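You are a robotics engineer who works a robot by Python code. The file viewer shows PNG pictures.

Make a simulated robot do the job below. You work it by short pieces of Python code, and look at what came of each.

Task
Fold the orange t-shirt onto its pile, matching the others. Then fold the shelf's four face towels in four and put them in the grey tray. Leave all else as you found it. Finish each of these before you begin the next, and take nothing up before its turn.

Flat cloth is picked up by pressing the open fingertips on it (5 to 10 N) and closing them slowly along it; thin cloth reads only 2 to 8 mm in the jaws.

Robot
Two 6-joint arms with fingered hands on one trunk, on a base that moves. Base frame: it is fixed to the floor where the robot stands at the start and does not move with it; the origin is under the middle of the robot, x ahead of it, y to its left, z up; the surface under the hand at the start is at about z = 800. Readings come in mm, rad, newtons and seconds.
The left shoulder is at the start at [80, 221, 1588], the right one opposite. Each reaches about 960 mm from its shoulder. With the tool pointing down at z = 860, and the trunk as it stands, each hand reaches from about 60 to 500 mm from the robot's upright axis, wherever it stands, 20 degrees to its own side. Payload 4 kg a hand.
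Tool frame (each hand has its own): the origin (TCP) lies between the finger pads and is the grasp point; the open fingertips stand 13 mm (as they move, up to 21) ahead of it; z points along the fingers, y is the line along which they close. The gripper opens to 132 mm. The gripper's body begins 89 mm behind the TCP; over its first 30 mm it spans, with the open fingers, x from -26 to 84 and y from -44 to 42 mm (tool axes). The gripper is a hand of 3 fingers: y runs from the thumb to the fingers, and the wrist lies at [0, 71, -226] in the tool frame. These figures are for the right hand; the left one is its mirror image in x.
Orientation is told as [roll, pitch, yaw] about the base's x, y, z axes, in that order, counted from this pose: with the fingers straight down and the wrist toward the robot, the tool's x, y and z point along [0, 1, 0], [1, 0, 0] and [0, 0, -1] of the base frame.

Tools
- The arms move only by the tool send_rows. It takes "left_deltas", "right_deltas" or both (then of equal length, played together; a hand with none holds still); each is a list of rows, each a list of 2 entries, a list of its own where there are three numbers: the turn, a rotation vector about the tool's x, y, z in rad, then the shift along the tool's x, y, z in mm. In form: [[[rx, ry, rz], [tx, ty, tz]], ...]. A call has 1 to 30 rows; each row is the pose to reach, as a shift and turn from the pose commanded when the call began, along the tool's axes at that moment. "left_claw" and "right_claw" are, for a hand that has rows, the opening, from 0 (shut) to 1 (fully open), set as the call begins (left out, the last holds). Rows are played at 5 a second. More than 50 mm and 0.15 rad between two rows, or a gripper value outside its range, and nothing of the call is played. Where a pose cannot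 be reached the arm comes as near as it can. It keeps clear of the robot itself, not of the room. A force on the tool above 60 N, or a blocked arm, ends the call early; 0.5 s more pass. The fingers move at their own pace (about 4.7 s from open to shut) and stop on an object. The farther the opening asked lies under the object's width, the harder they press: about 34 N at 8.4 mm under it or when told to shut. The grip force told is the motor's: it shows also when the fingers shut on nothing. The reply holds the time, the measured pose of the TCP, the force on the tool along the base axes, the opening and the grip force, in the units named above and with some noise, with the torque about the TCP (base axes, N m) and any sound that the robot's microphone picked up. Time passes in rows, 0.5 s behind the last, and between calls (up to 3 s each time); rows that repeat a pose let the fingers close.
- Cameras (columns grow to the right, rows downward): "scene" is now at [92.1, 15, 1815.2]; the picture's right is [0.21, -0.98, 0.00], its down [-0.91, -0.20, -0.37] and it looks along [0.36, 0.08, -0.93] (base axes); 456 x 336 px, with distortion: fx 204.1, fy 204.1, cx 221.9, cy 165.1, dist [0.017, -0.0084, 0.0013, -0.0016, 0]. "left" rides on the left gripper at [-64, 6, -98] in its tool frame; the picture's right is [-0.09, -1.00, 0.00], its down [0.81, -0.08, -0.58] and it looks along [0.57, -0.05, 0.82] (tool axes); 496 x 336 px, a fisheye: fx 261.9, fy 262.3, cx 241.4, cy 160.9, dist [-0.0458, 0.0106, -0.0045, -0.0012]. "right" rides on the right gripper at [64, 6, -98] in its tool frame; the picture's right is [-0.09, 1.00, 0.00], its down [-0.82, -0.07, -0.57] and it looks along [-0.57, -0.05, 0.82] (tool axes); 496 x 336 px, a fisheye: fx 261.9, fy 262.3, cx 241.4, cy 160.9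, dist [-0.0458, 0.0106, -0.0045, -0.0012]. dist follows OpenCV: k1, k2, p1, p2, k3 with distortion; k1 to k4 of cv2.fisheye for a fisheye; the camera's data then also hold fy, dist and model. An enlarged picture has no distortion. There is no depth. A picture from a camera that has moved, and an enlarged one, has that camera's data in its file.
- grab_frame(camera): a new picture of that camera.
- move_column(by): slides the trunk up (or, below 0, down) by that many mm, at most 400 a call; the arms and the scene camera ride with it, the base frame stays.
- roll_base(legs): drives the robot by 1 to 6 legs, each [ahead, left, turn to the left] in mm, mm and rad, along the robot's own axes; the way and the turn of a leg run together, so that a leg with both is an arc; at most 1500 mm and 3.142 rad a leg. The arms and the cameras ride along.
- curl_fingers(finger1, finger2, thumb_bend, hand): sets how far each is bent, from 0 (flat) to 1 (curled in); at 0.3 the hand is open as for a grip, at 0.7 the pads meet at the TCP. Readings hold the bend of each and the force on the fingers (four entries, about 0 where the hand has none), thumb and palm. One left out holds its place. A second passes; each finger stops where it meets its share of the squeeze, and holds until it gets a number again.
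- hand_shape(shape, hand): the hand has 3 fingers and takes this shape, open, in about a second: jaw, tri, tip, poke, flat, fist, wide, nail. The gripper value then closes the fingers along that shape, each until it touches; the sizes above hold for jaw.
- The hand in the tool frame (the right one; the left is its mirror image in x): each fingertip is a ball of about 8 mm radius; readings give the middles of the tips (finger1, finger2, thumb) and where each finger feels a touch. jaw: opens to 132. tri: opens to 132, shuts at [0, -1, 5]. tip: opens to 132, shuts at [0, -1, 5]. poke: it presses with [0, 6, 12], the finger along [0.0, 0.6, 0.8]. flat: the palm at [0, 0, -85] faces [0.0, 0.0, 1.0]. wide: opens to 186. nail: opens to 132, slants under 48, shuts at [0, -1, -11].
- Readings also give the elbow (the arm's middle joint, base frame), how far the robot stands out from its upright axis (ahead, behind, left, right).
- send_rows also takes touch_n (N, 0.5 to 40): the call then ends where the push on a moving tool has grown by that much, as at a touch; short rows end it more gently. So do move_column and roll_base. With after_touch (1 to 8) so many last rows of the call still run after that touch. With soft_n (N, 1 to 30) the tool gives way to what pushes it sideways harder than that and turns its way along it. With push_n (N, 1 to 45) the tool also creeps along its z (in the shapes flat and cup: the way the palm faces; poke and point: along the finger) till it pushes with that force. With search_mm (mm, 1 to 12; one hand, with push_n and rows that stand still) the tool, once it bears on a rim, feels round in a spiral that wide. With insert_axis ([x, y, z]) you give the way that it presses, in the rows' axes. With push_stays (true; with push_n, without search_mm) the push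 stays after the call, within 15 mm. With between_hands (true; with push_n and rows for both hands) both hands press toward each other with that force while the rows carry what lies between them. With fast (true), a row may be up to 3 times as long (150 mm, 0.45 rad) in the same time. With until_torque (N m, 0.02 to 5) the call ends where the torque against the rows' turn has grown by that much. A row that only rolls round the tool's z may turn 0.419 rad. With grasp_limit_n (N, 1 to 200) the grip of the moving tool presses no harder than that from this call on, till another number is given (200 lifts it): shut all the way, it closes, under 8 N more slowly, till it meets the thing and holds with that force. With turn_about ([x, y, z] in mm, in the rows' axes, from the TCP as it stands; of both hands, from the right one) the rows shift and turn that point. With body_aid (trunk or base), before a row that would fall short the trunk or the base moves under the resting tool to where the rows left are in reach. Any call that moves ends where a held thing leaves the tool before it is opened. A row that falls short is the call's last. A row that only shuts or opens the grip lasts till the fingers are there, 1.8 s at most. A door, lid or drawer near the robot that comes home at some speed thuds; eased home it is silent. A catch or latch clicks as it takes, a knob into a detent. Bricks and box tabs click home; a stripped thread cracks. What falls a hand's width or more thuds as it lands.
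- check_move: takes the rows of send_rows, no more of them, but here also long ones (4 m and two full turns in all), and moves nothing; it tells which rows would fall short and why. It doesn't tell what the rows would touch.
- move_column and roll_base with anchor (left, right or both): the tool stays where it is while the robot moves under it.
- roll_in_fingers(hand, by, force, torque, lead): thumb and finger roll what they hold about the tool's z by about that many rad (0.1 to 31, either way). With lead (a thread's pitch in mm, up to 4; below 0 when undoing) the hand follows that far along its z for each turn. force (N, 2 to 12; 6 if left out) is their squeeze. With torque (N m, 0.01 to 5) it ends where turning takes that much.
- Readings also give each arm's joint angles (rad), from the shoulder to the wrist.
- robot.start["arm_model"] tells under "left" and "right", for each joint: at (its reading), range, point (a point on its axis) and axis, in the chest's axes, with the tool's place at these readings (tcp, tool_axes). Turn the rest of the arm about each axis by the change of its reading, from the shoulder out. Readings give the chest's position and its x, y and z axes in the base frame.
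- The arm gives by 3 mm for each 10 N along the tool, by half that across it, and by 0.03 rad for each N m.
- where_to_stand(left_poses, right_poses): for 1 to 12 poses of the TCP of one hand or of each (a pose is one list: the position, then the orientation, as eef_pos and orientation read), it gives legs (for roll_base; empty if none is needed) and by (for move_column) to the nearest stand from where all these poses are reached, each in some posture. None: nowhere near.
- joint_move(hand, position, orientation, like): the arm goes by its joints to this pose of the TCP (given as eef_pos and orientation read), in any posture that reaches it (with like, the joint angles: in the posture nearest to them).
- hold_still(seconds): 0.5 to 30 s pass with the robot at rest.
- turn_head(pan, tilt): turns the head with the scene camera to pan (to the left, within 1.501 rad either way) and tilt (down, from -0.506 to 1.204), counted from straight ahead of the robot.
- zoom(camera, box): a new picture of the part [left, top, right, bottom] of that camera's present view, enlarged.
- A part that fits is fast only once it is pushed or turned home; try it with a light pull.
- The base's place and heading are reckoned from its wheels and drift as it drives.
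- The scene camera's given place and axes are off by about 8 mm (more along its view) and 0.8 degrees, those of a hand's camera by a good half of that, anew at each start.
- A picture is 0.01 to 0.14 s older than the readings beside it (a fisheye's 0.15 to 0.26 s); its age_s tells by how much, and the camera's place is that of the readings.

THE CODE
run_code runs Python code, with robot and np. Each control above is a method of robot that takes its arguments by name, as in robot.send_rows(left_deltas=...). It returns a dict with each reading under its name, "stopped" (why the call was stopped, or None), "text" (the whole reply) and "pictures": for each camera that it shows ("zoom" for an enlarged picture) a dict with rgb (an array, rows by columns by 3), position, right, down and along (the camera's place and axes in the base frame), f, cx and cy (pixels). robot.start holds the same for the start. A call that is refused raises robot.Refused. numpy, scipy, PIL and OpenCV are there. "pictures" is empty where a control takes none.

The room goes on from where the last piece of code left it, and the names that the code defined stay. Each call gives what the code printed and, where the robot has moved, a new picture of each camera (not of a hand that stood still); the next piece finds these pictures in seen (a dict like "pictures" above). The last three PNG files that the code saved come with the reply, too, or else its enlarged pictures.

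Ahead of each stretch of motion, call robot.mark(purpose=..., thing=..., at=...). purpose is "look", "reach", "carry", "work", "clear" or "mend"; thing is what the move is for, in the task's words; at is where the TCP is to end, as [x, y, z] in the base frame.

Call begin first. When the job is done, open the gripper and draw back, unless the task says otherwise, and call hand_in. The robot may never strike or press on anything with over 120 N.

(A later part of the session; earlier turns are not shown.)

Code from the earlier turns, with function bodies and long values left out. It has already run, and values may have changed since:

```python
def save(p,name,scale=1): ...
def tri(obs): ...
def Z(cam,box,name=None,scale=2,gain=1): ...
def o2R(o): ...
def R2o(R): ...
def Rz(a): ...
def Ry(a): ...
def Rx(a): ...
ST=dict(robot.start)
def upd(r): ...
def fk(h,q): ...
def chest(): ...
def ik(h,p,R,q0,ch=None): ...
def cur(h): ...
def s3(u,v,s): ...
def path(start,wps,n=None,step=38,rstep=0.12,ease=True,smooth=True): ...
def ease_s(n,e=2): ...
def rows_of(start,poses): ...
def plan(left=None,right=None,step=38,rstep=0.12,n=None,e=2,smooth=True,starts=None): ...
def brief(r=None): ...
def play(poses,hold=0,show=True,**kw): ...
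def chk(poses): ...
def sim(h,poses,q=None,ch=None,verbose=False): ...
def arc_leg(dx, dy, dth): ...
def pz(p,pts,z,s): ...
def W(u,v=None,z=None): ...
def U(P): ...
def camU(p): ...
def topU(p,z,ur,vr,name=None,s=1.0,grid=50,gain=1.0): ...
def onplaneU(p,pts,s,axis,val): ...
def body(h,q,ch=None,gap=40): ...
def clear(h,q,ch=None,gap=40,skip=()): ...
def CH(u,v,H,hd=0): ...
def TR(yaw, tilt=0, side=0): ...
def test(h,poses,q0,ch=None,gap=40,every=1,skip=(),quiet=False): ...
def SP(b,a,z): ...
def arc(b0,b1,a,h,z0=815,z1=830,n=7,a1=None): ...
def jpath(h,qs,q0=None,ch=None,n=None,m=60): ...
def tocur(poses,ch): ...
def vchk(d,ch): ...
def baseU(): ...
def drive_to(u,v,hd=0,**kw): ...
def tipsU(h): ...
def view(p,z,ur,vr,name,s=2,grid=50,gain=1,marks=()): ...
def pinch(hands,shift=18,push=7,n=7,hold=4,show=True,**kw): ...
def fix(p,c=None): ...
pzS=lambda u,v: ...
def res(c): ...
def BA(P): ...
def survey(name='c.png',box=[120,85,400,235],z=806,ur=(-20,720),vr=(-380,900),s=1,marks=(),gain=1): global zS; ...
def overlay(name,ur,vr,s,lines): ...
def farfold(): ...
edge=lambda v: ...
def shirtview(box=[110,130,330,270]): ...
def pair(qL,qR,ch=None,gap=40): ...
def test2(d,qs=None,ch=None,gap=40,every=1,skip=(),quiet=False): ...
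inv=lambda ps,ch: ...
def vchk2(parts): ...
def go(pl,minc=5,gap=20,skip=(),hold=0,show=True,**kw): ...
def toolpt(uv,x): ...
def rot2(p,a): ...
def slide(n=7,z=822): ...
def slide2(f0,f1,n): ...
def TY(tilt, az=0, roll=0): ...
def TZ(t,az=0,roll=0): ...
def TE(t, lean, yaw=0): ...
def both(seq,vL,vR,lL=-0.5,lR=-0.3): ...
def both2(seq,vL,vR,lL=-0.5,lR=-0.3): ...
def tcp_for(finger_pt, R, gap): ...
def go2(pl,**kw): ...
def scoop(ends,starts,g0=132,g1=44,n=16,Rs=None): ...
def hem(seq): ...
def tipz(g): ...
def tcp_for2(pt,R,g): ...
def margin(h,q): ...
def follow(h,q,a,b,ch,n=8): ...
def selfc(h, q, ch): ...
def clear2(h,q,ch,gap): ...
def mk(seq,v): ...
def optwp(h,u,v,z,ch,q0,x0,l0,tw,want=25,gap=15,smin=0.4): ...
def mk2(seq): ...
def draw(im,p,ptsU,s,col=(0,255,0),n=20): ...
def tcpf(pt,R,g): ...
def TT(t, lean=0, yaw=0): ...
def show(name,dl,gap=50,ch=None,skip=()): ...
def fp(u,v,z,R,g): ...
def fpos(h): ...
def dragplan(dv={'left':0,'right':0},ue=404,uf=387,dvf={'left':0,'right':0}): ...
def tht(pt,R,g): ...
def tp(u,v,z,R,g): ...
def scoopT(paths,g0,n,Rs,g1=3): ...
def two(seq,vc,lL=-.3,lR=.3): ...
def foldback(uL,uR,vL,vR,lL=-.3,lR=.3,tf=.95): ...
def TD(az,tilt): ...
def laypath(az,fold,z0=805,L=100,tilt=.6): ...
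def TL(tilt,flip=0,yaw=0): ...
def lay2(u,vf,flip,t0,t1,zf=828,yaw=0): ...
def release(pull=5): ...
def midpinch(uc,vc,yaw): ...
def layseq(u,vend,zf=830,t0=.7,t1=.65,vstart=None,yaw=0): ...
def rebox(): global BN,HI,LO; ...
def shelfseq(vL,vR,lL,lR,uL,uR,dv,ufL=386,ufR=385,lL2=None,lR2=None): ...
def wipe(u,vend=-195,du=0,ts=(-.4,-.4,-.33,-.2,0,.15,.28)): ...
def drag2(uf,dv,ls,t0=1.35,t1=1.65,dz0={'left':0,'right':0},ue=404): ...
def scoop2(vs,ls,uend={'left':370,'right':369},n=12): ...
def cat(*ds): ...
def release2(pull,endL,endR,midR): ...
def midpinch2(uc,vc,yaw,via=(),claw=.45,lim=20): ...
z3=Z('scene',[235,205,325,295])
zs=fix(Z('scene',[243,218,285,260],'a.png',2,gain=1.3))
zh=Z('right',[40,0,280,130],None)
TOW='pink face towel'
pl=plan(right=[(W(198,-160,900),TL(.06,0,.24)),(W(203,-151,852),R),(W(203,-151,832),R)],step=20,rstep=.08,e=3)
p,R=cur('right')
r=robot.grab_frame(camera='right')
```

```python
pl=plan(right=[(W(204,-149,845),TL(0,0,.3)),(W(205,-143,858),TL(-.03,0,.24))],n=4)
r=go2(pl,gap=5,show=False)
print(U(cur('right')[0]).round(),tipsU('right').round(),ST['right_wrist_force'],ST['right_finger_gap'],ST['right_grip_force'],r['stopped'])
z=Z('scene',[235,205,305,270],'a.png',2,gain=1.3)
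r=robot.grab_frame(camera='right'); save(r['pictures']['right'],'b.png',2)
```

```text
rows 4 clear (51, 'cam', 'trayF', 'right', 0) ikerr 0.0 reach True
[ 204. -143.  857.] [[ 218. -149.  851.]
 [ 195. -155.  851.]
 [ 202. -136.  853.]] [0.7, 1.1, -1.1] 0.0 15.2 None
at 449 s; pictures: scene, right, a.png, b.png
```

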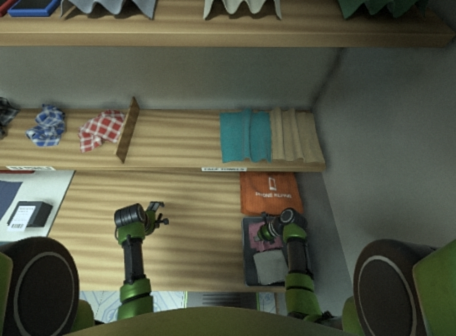

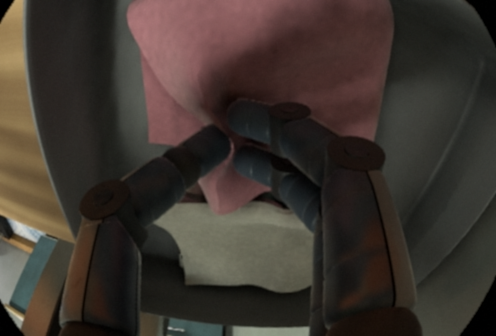

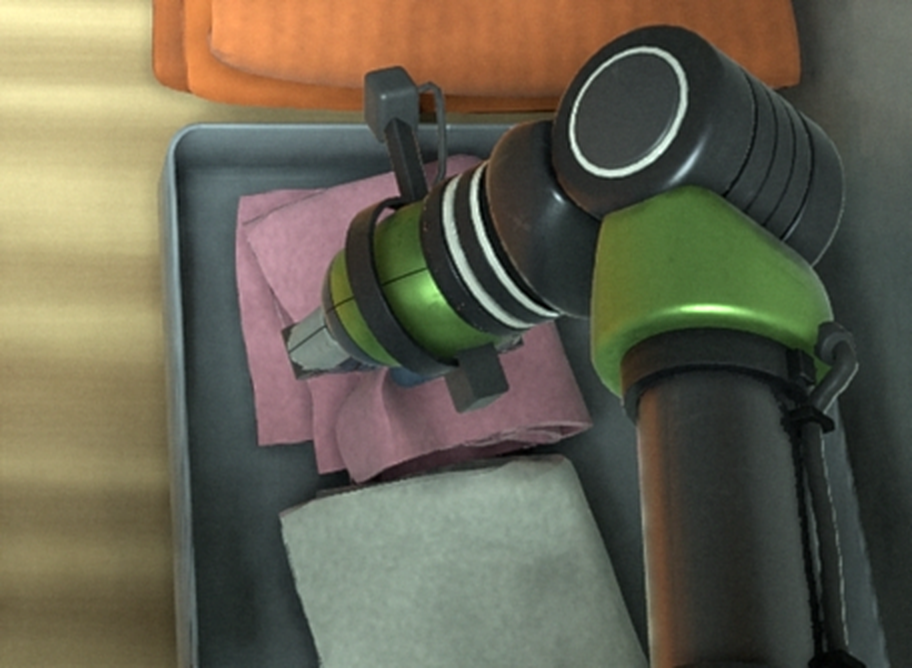

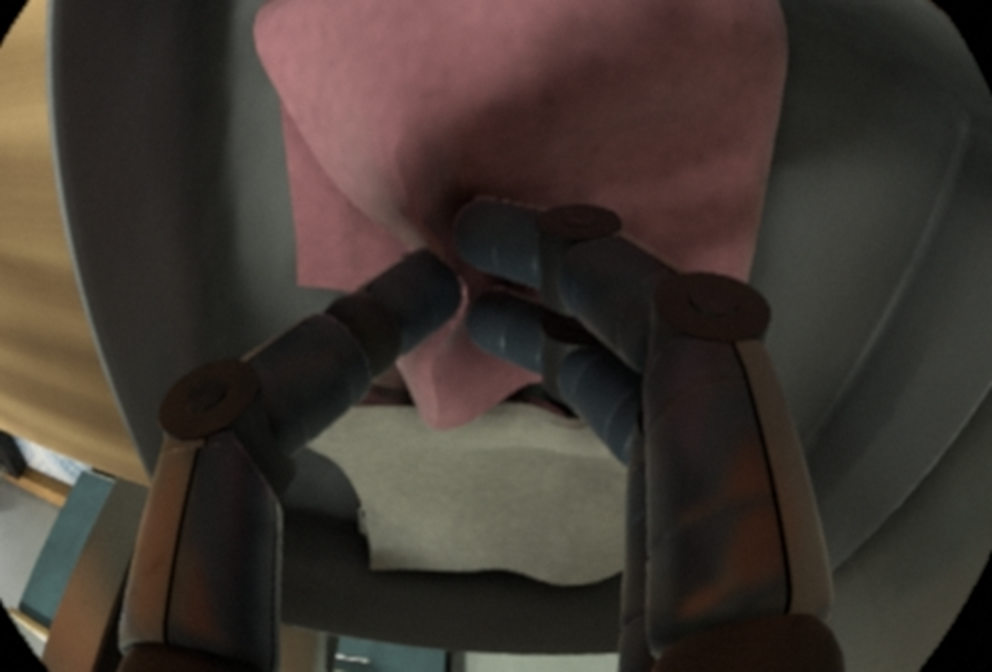

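```python
pl=plan(right=[(W(210,-133,859),TL(-.06,0,.13)),(W(211,-119,852),TL(-.1,0,.02))],n=6)
r=go2(pl,gap=5,show=False)
print(U(cur('right')[0]).round(),tipsU('right').round(),ST['right_wrist_force'],ST['right_finger_gap'],ST['right_grip_force'],r['stopped'])
z=Z('scene',[235,205,305,270],'a.png',2,gain=1.3)
r=robot.grab_frame(camera='right'); save(r['pictures']['right'],'b.png',2)
```

```text
rows 6 clear (33, 'fing', 'trayL', 'right', 5) ikerr 0.0 reach True
[ 211. -119.  852.] [[ 223. -126.  846.]
 [ 199. -129.  846.]
 [ 211. -112.  849.]] [0.7, 0.6, -0.9] 0.0 15.1 None
at 451 s; pictures: scene, right, a.png, b.png
```

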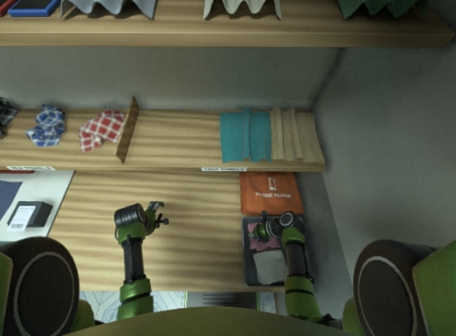

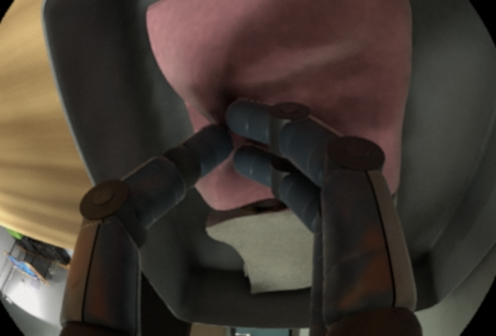

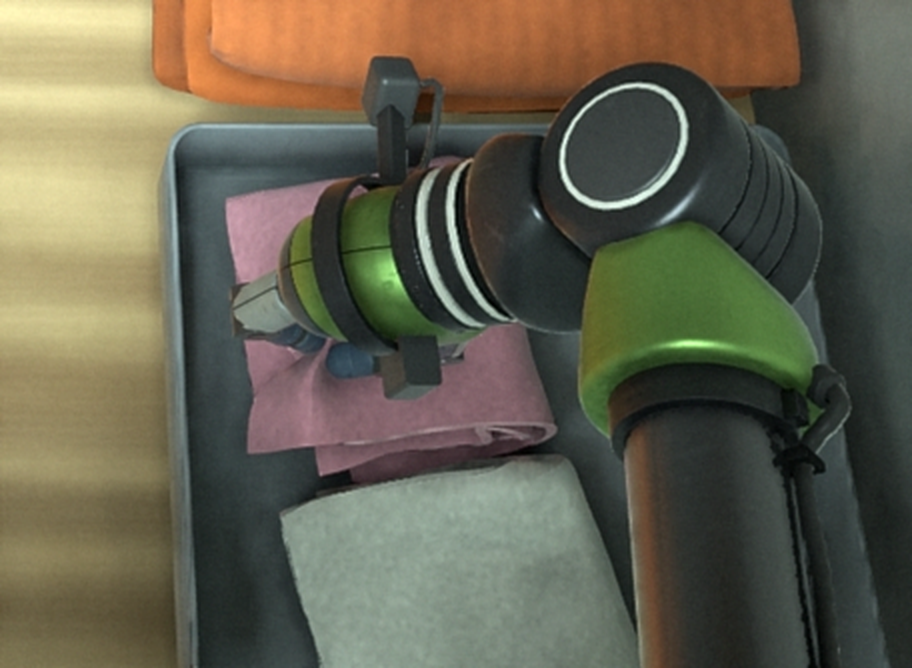

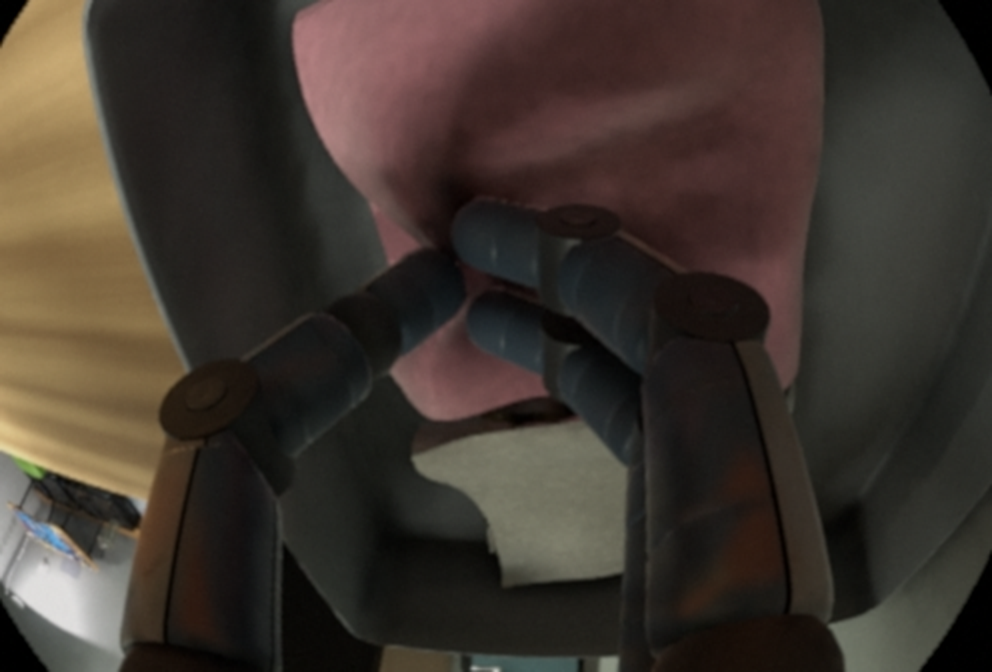

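```python
zs=fix(Z('scene',[248,232,282,257],'a.png',2,gain=1.7))
view(zs,812,(130,260),(-260,-60),'c.png',s=4.5,grid=25,gain=1.7)
```

```text
at 451 s; pictures: a.png, c.png
```

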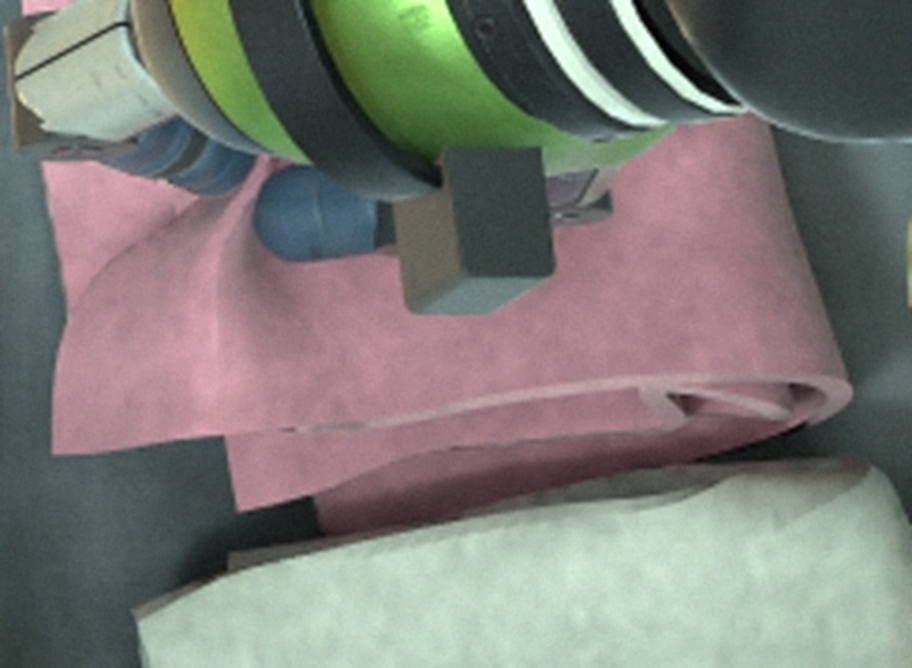

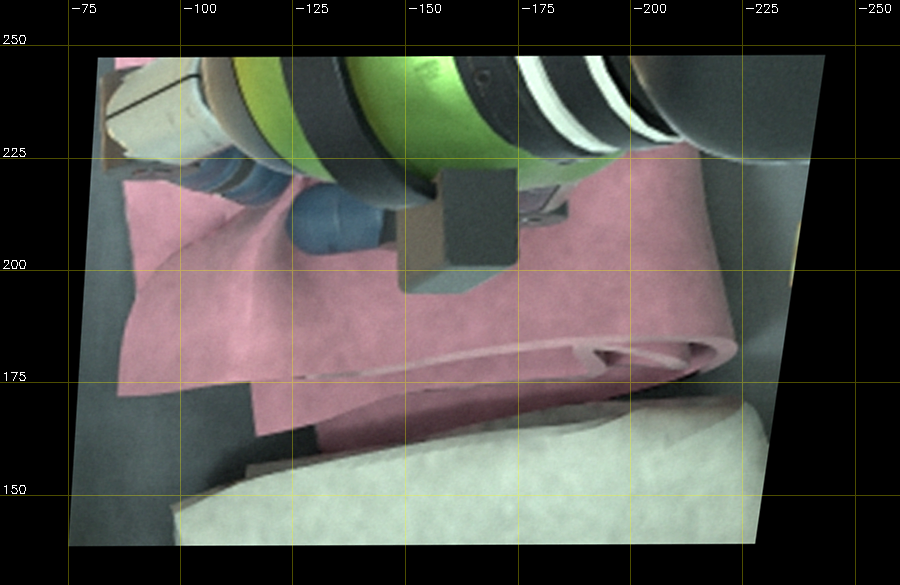

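```python
pl=plan(right=[(W(208,-141,866),TL(-.08,0,.12)),(W(206,-146,852),TL(-.06,0,.17)),(W(206,-138,835),TL(-.04,0,.17))],n=8)
r=go2(pl,gap=5,show=False)
R=TL(-.04,0,.17)
pl={'right':[(W(206,-138,z),R) for z in (835,835,835,836,839,846,858,874,892,908,918)]}
pl['right']=[(W(206+max(0,z-846)*.1,-138-max(0,z-846)*.5,z),TL(-.04+max(0,z-846)*.002,0,.17+max(0,z-846)*.003)) for z in (835,835,835,836,839,846,860,880,904,928,946,954)]
robot.mark(purpose='clear',thing=TOW,at=list(pl['right'][-1][0]))
r=go2(pl,gap=40,show=False,right_claw=.53)
print(U(cur('right')[0]).round(),ST['right_finger_gap'])
zs=fix(Z('scene',[240,215,295,262],'a.png',2,gain=1.4))
zh=Z('right',[30,0,300,200],'c.png',2,gain=1.6)
view(zs,816,(130,320),(-270,-50),'b.png',s=4,grid=25,gain=1.4)
```

```text
rows 8 clear (38, 'fing', 'trayL', 'right', 0) ikerr 0.0 reach True
rows 12 clear (36, 'fing', 'trayL', 'right', 0) ikerr 0.0 reach True
[ 216. -192.  954.] 69.7
at 456 s; pictures: scene, right, a.png, c.png, b.png
```

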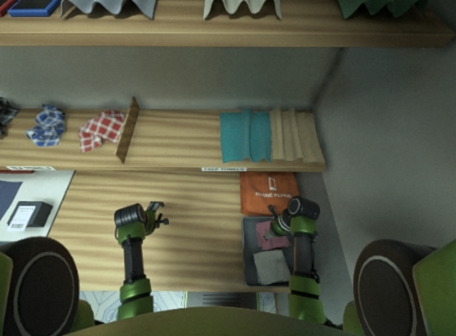

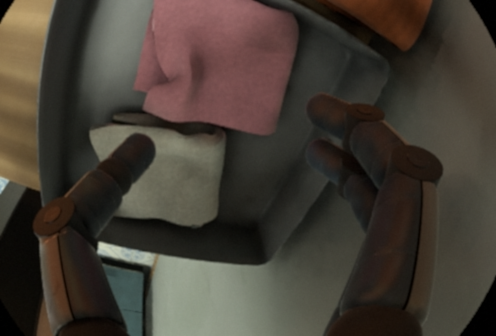

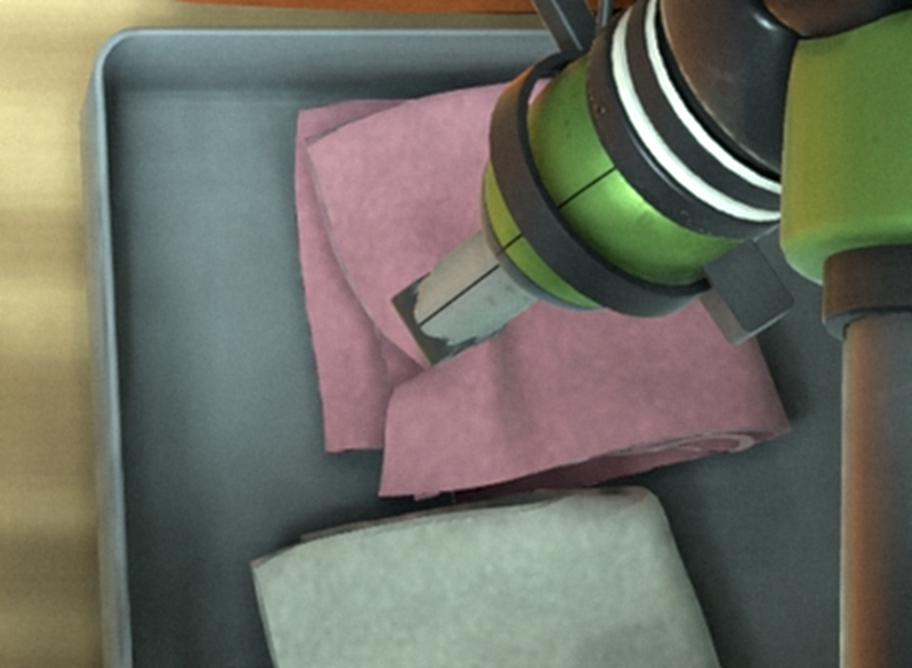

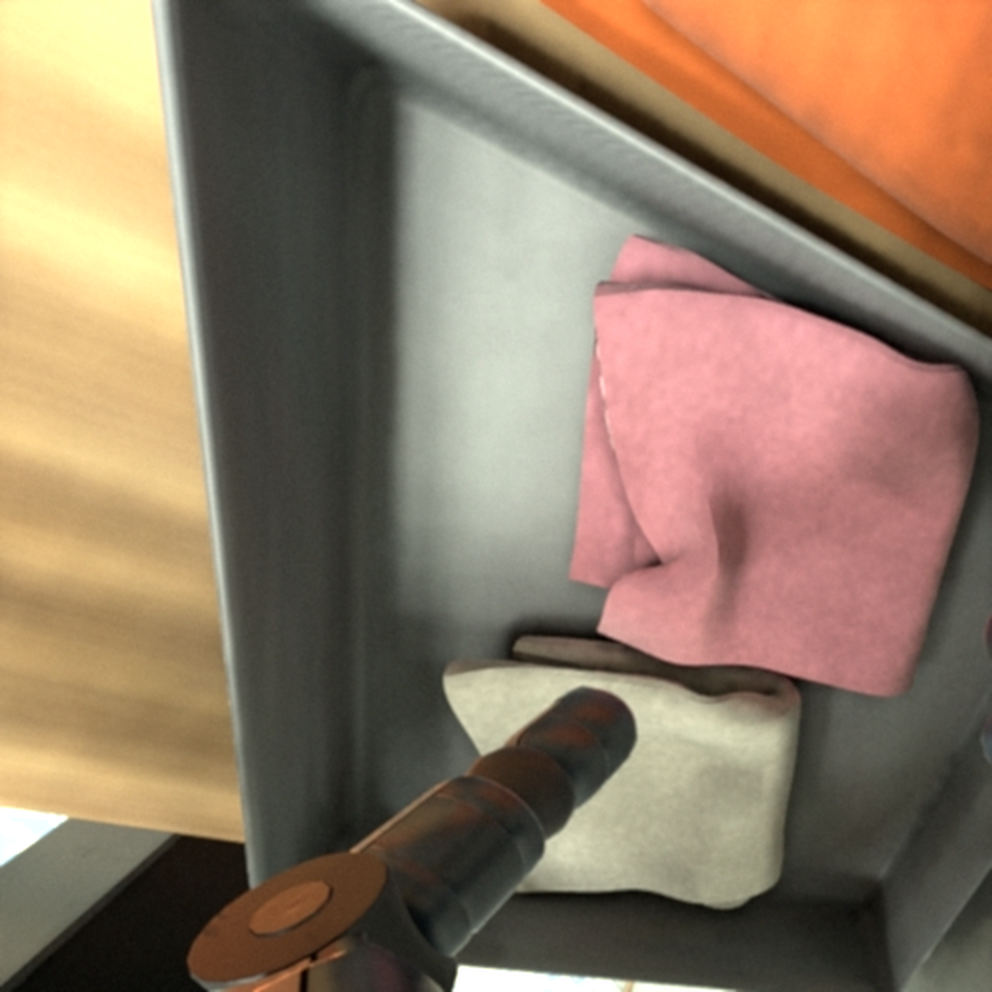

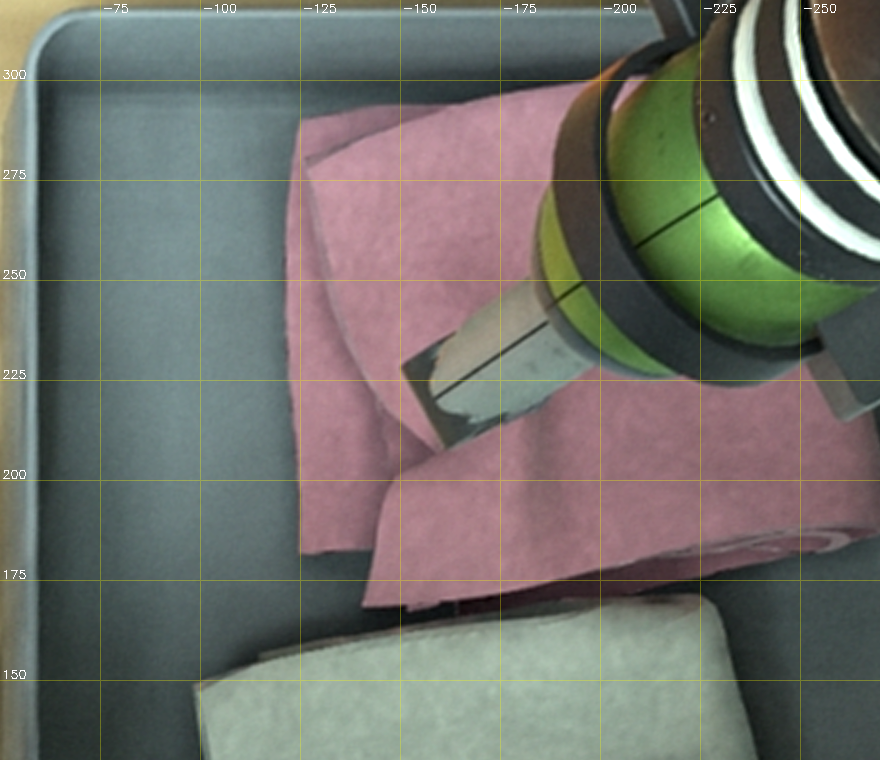

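```python
TOW='teal face towel'
z=Z('scene',[210,88,335,178],'a.png',2,gain=1.3)
view(fix(z),1166,(380,720),(-370,100),'c.png',s=2,grid=25,gain=1.3)
ap=dict(left=[fp(u,v,z,TT(t,l),70) for u,v,z,t,l in ((335,190,1085,1.0,-.22),(362,70,1170,1.25,-.3),(392,28,1194,1.33,-.3),(430,20,1194,1.35,-.3),(458,19,1191,1.35,-.3))],
        right=[(W(255,-165,1010),TT(.45,.2,-.7))]+[fp(u,v,z,TT(t,l),70) for u,v,z,t,l in ((335,-135,1110,1.0,.28),(362,-122,1172,1.25,.3),(392,-116,1196,1.33,.3),(430,-115,1196,1.35,.3),(458,-115,1194,1.35,.3))])
pl=plan(**ap,step=42,rstep=.135,e=3)
print(len(pl['left']))
q=test2(pl,gap=70,every=3)
rest=cat(shelfseq(19,-115,-.3,.3,458,458,10),two([(370,1167,1.35,150)],-35),two([(333,1162,1.2,168)],5),two([(300,1142,1.0,180)],60),two([(276,1108,.82,188)],110),two([(272,1058,.72,190)],132))
test2(rest,qs=q,gap=30,skip=('shelf',))
vchk2([(cat(pl,rest),None)]);
```

```text
19
 l [304 306 955] [ 0.3  -0.41  1.94  0.08 -1.54 -0.38] e0 (136, 'fing', 'shelf') r [ 218 -190  957] [ 0.17 -0.39  2.    0.42 -1.9   0.96] e0 (51, 'wrist', 'right') (266, 'upper', 'upper')
 l [301 261 996] [ 0.16 -0.52  2.09  0.14 -1.47 -0.28] e0 (113, 'fing', 'shelf') r [ 240 -175  989] [ 0.06 -0.44  2.12  0.35 -1.86  0.8 ] e0 (75, 'wrist', 'right') (287, 'upper', 'upper')
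 l [ 306  198 1046] [-0.11 -0.59  2.21  0.14 -1.34 -0.06] e0 (72, 'fing', 'shelf') r [ 264 -159 1022] [-0.01 -0.51  2.23  0.25 -1.74  0.5 ] e0 (88, 'wrist', 'right') (212, 'cam', 'cam')
 l [ 323  133 1092] [-0.43 -0.56  2.27  0.02 -1.26  0.22] e0 (42, 'fing', 'shelf') r [ 283 -148 1044] [ 0.03 -0.58  2.27  0.21 -1.57  0.1 ] e0 (82, 'wrist', 'right') (149, 'cam', 'cam')
 l [ 345   68 1133] [-0.67 -0.46  2.25 -0.13 -1.24  0.41] e0 (26, 'fing', 'shelf') r [ 309 -136 1078] [ 0.13 -0.59  2.29  0.25 -1.44 -0.35] e0 (55, 'fing', 'shelf') (98, 'cam', 'cam')
 l [ 403   23 1153] [-0.69 -0.27  2.13 -0.2  -1.23  0.42] e0 (10, 'fing', 'shelf') r [ 383 -117 1155] [ 0.04 -0.51  2.31  0.26 -1.21 -0.32] e0 (19, 'fing', 'shelf') (34, 'cam', 'cam')
 l [ 444   20 1150] [-0.61 -0.18  2.04 -0.15 -1.21  0.35] e0 (6, 'fing', 'shelf') r [ 444 -116 1153] [ 0.03 -0.34  2.18  0.26 -1.23 -0.3 ] e0 (3, 'fing', 'shelf') (29, 'cam', 'cam')
max err 0.0 jump 0.15 {'left': (5, 'fing', 'shelf'), 'right': (2, 'fing', 'shelf'), 'pair': (29, 'cam', 'cam')}
 l [ 444   20 1130] [-0.61 -0.19  1.99 -0.16 -1.16  0.36] e0 (233, 'fing', 'back') r [ 444 -116 1130] [ 0.03 -0.34  2.12  0.26 -1.16 -0.32] e0 (81, 'wrist', 'right') (29, 'cam', 'cam')
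 l [ 429   23 1129] [-0.65 -0.25  1.99 -0.23 -1.05  0.41] e0 (238, 'fing', 'pile') r [ 429 -114 1129] [ 0.02 -0.41  2.12  0.28 -1.02 -0.36] e0 (84, 'wrist', 'right') (29, 'cam', 'cam')
 l [ 414   25 1128] [-0.69 -0.3   1.99 -0.33 -0.95  0.49] e0 (237, 'fing', 'pile') r [ 414 -111 1128] [ 0.01 -0.47  2.11  0.3  -0.88 -0.4 ] e0 (86, 'wrist', 'right') (29, 'cam', 'cam')
 l [ 399   28 1128] [-0.74 -0.34  1.98 -0.44 -0.86  0.59] e0 (233, 'fing', 'pile') r [ 399 -109 1128] [-0.01 -0.53  2.1   0.33 -0.74 -0.44] e0 (89, 'wrist', 'right') (29, 'cam', 'cam')
 l [ 385   30 1132] [-0.79 -0.38  1.97 -0.58 -0.79  0.72] e0 (234, 'fing', 'pile') r [ 384 -106 1132] [-0.02 -0.58  2.08  0.37 -0.61 -0.49] e0 (92, 'wrist', 'right') (29, 'cam', 'cam')
 l [ 370   40 1167] [-0.73 -0.37  2.24 -0.22 -1.25  0.45] e0 (279, 'fing', 'pile') r [ 370 -110 1167] [-0.   -0.55  2.36  0.24 -1.19 -0.29] e0 (87, 'wrist', 'right') (42, 'cam', 'cam')
 l [ 333   89 1162] [-0.6  -0.48  2.39 -0.06 -1.38  0.34] e0 (278, 'wrist', 'div') r [ 333  -79 1162] [-0.19 -0.59  2.44  0.14 -1.35 -0.05] e0 (67, 'upper', 'right') (60, 'cam', 'cam')
 l [ 300  150 1142] [-0.29 -0.56  2.46  0.14 -1.57  0.08] e0 (246, 'wrist', 'div') r [ 300  -30 1142] [-0.47 -0.53  2.45  0.08 -1.57  0.25] e0 (31, 'upper', 'right') (72, 'cam', 'cam')
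 l [ 276  204 1108] [ 0.03 -0.56  2.43  0.24 -1.77 -0.19] e0 (209, 'fing', 'div') r [ 276   16 1108] [-0.64 -0.43  2.36  0.12 -1.71  0.46] e0 (27, 'upper', 'right') (80, 'cam', 'cam')
 l [ 272  227 1058] [ 0.15 -0.52  2.29  0.23 -1.8  -0.3 ] e0 (195, 'wrist', 'div') r [ 272   37 1058] [-0.67 -0.38  2.2   0.18 -1.68  0.51] e0 (36, 'upper', 'right') (82, 'cam', 'cam')
max err 0.0 jump 0.58 {'left': (195, 'wrist', 'div'), 'right': (27, 'upper', 'right'), 'pair': (29, 'cam', 'cam')}
every row is in reach
at 456 s; pictures: scene, a.png, c.png
```

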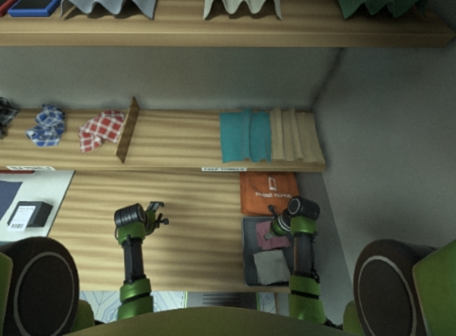

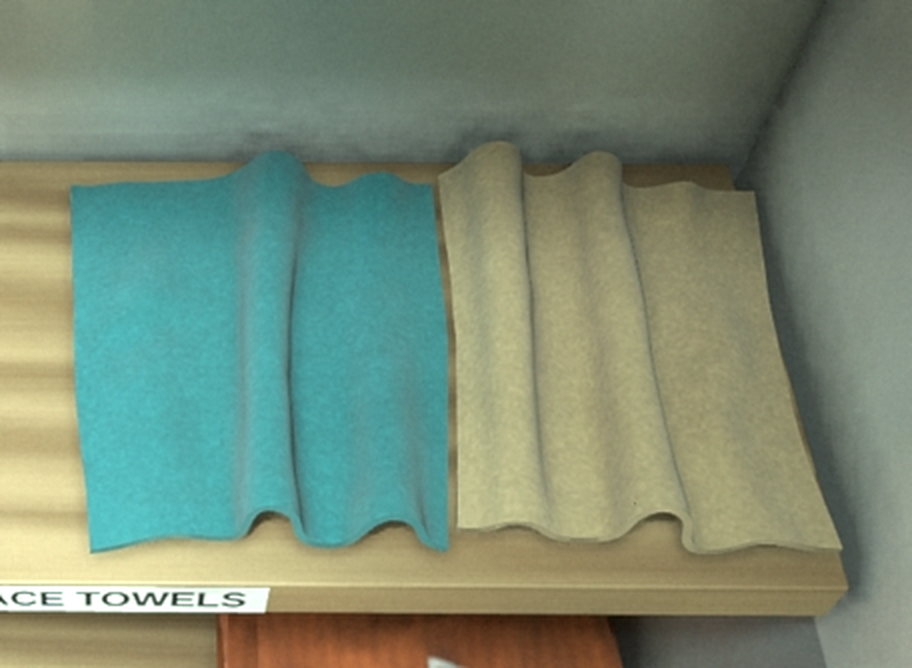

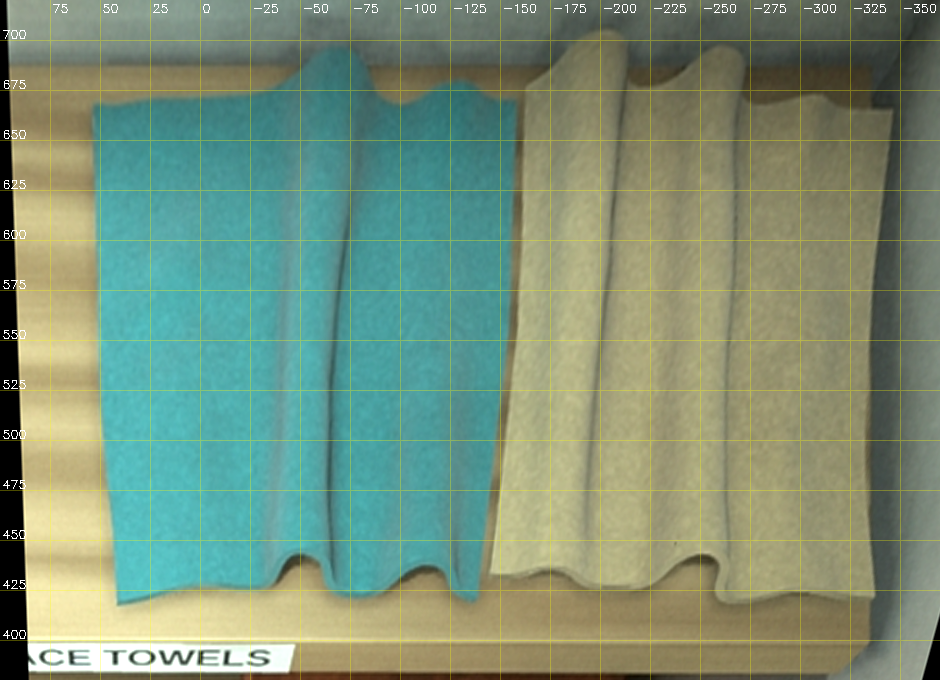

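```python
ap=dict(left=[fp(u,v,z,TT(t,l),70) for u,v,z,t,l in ((335,190,1085,1.0,-.22),(362,70,1170,1.25,-.3),(392,28,1192,1.33,-.3),(430,20,1192,1.35,-.3),(458,19,1190,1.35,-.3))],
        right=[(W(255,-165,1010),TT(.45,.2,-.7))]+[fp(u,v,z,TT(t,l),90) for u,v,z,t,l in ((335,-135,1122,1.0,.28),(362,-122,1186,1.25,.3),(392,-116,1210,1.33,.3),(430,-114,1210,1.35,.3),(458,-114,1208,1.35,.3))])
pl=plan(**ap,step=42,rstep=.13,e=3)
robot.mark(purpose='reach',thing=TOW,at=list(pl['right'][-1][0]))
r=go(pl,gap=80,minc=2,right_claw=.68,left_claw=.53,show=False)
print(tipsU('left').round(),tipsU('right').round(),ST['left_wrist_force'],ST['right_wrist_force'])
z=Z('scene',[205,128,295,194],'c.png',2,gain=1.2)
```

```text
rows 19 clear (2, 'fing', 'shelf', 'right', 17) ikerr 0.0 reach True
[[ 454.    8. 1191.]
 [ 461.   31. 1190.]
 [ 437.   20. 1106.]] [[ 453. -101. 1210.]
 [ 459. -124. 1207.]
 [ 432. -114. 1105.]] [0.1, 1.8, -0.1] [-2.0, -0.2, -0.5]
at 461 s; pictures: scene, right, left, c.png
```

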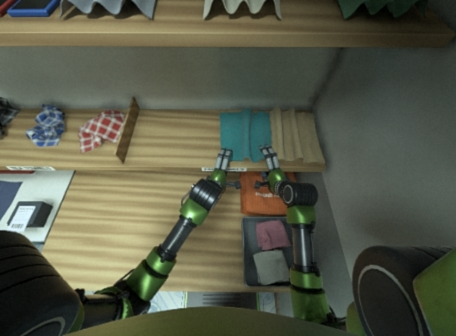

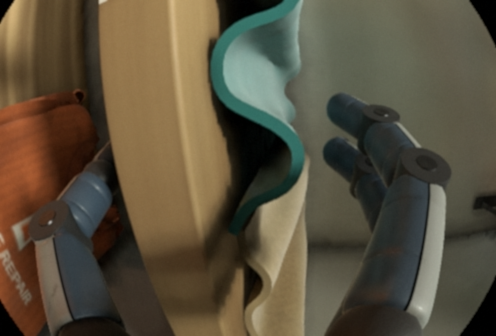

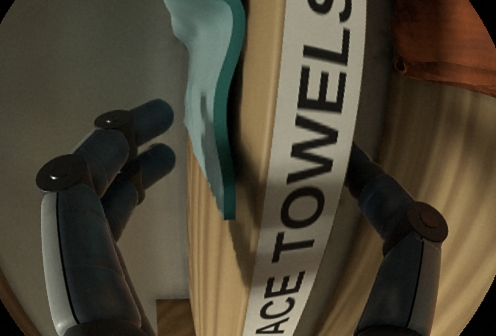

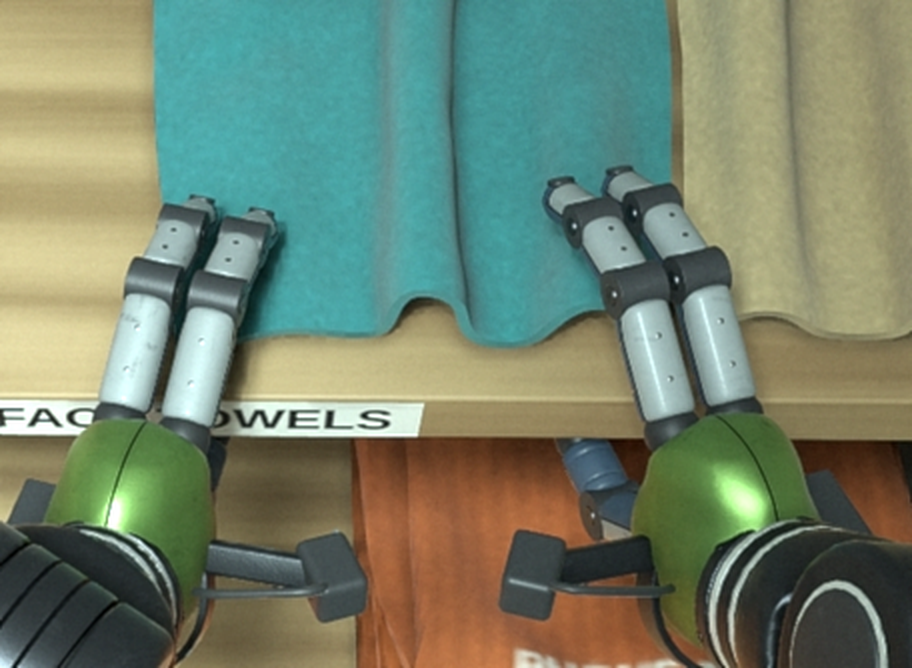

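```python
def press(tg,ls,zs=(.2,.42,.62,.76,.86,.93,1),**kw):
    pl={}
    for h in tg:
        p,R=cur(h); pe,Re=fp(*tg[h],1165,TT(1.35,ls[h]),70)
        rem=(p[2]-pe[2])
        ds=[rem*.8,rem*.58]+[10,7,4,2,0] if rem>18 else [10,7,4,2,0]
        ds=[rem-(rem-10)*.33,rem-(rem-10)*.7,10,7,4,2,0]
        pl[h]=[(pe+(p-pe)*d/rem,Re) for d in ds]
    robot.mark(purpose='work',thing=TOW,at=list(pl['right'][-1][0]))
    r=go(pl,gap=70,minc=0,skip=('shelf',),touch_n=4,show=False,**kw)
    print(fpos('left').round(1),fpos('right').round(1),ST['left_wrist_force'],ST['right_wrist_force'],ST['left_finger_gap'],ST['right_finger_gap'])
press({'left':(459,19),'right':(459,-114)},{'left':-.3,'right':.3},right_claw=.53)
z=Z('scene',[205,128,295,194],'c.png',2,gain=1.2)
```

```text
rows 7 clear (27, 'cam', 'cam', 'pair', 0) ikerr 0.0 reach True
left pos [438.2, -75.0, 1129.2] ori [-0.302, -1.354, -0.211] F [-0.5, 2.4, 3.5] gap 70.8 grip 0.1 q [-0.625, -0.192, 0.0, 1.99, -0.168, -1.15, 0.37]
right pos [409.5, -207.8, 1129.1] ori [0.291, -1.351, -0.206] F [-2.5, 0.1, 2.8] gap 70.6 grip 0.2 q [0.028, -0.349, 0.0, 2.121, 0.264, -1.159, -0.326]
t 463.7 base [-74.8, 62.6, -0.211] chest [-69.4, 61.0, 1580.0] stopped: stopped in row 7 (left hand): the force on the tool changed by as much as was asked; the commanded pose now lies on the row's line, as far along as the tool got
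[ 458.6   18.3 1171.8] [ 459.2 -114.2 1171.4] [-0.5, 2.4, 3.5] [-2.5, 0.1, 2.8] 70.8 70.6
at 464 s; pictures: scene, right, left, c.png
```

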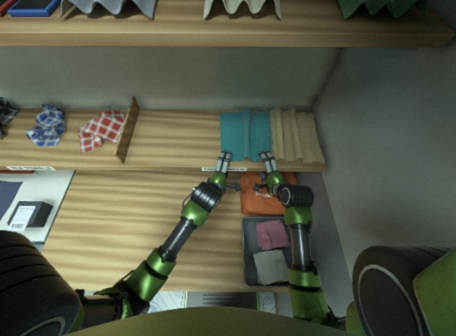

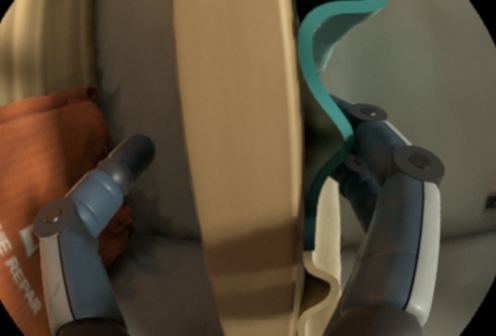

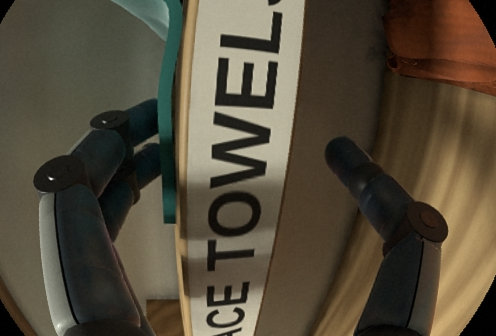

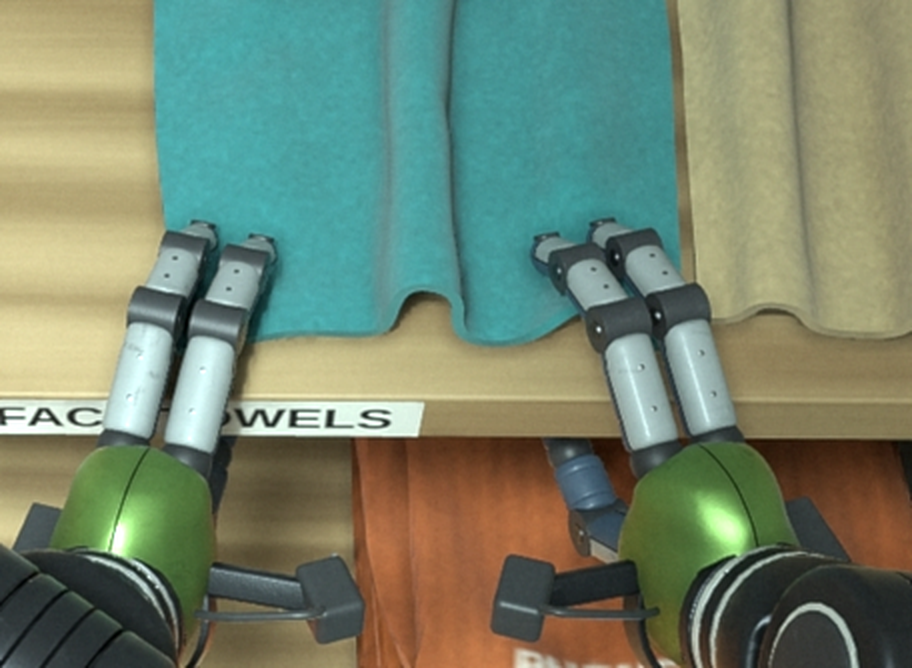

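```python
pl=drag2({'left':389,'right':389},{'left':50,'right':10},{'left':-.3,'right':.3})
robot.mark(purpose='work',thing=TOW,at=list(pl['right'][-1][0]))
r=go(pl,gap=70,minc=3,skip=('shelf',),show=False)
print(tipsU('left').round(),tipsU('right').round(),ST['left_wrist_force'],ST['right_wrist_force'])
z=Z('scene',[195,128,285,194],'c.png',2,gain=1.2)
view(fix(z),1128,(330,450),(-200,130),'b.png',s=3,grid=25,gain=1.3)
```

```text
rows 10 clear (29, 'cam', 'cam', 'pair', 0) ikerr 0.0 reach True
[[ 387.   58. 1172.]
 [ 393.   81. 1173.]
 [ 395.   70. 1087.]] [[ 387.  -92. 1173.]
 [ 393. -116. 1173.]
 [ 396. -104. 1085.]] [0.2, 2.0, -0.3] [-2.8, -0.2, -0.9]
at 467 s; pictures: scene, right, left, c.png, b.png
```

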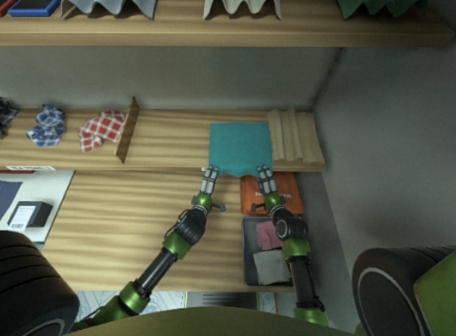

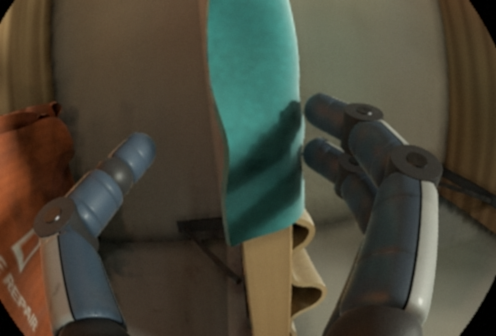

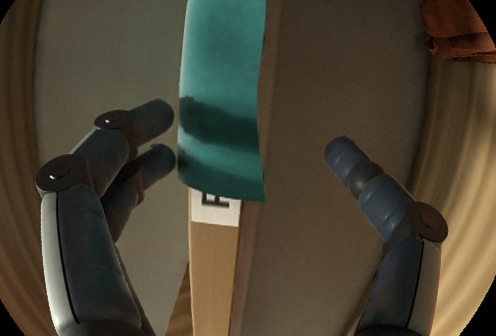

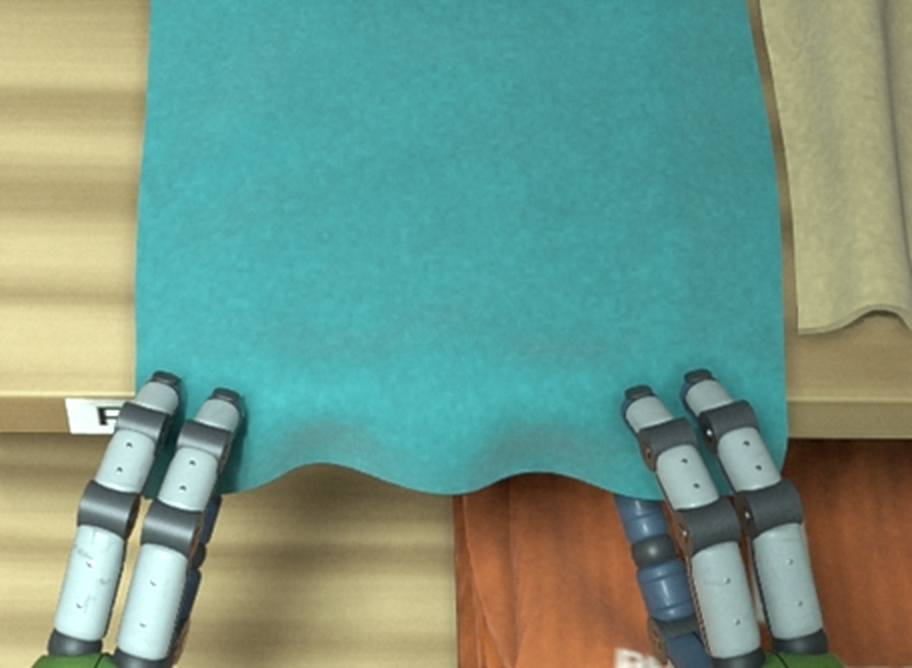

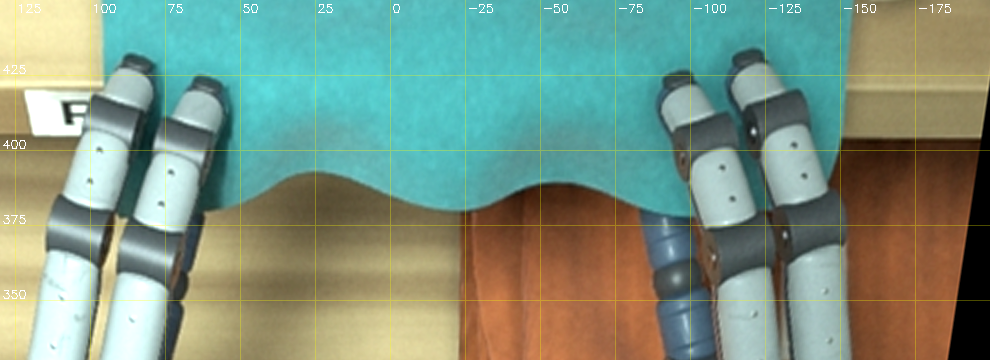

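```python
pl=scoop2({'left':68,'right':-117},{'left':-.3,'right':.3},uend={'left':365,'right':369})
robot.mark(purpose='reach',thing=TOW,at=list(pl['right'][-1][0]))
r=go2(pl,gap=40,minc=3,skip=('shelf',),left_claw=0,right_claw=0,grasp_limit_n=12,hold=1,show=False)
print(tipsU('left').round(),tipsU('right').round(),ST['left_wrist_force'],ST['right_wrist_force'],ST['left_finger_gap'],ST['right_finger_gap'],ST['left_grip_force'],ST['right_grip_force'])
z=Z('scene',[195,128,285,194],'c.png',2,gain=1.2)
```

```text
rows 12 clear (70, 'cam', 'cam', 'pair', 0) ikerr 0.0 reach True
[[ 368.   55. 1173.]
 [ 374.   79. 1175.]
 [ 367.   67. 1156.]] [[ 372. -105. 1171.]
 [ 377. -128. 1171.]
 [ 371. -117. 1157.]] [0.6, 1.4, -0.5] [-2.1, -0.5, -0.2] 0.0 0.0 0.0 12.3
at 471 s; pictures: scene, right, left, c.png
```

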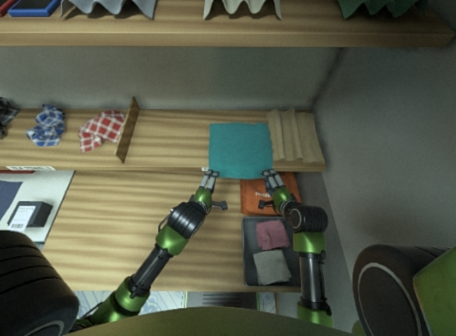

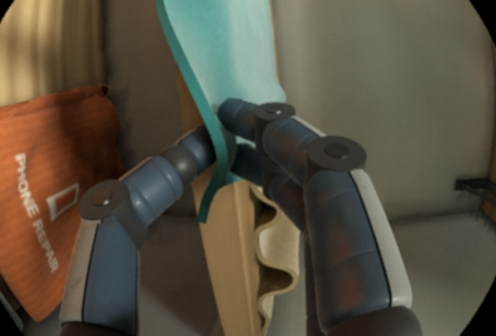

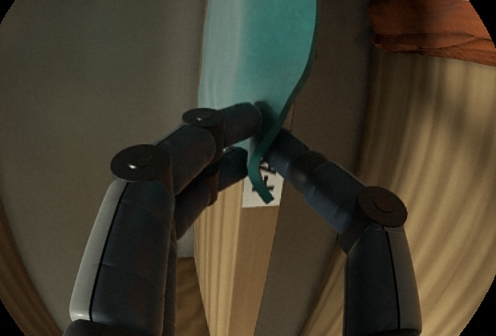

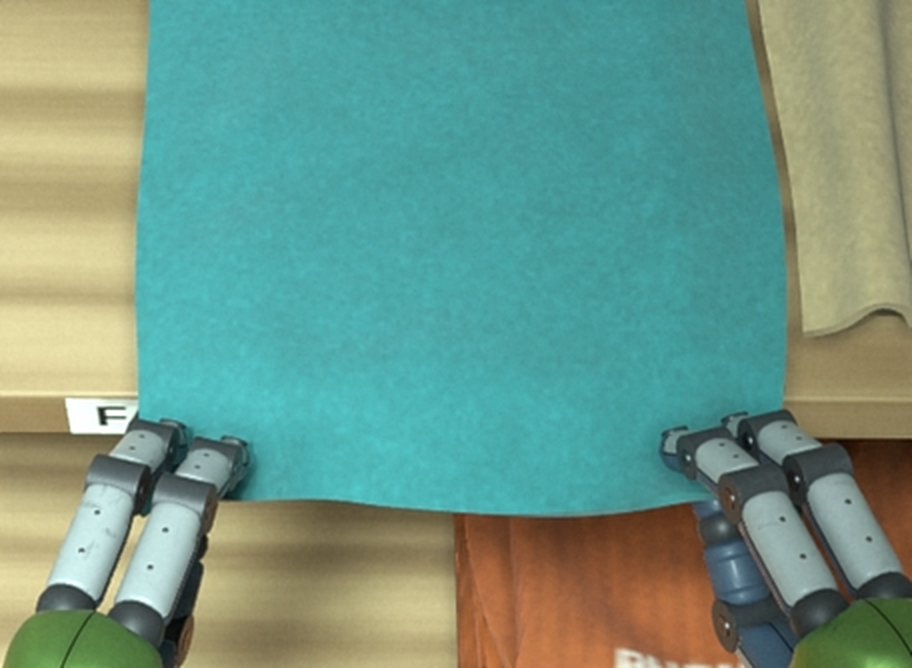

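```python
r=robot.grab_frame(camera='left'); save(r['pictures']['left'],'a.png',2)
print({k:v for k,v in r.items() if 'grip' in k or 'gap' in k or 'fingertips' in k}, r['text'][:300])
```

```text
{} taken
at 471 s; pictures: a.png
```

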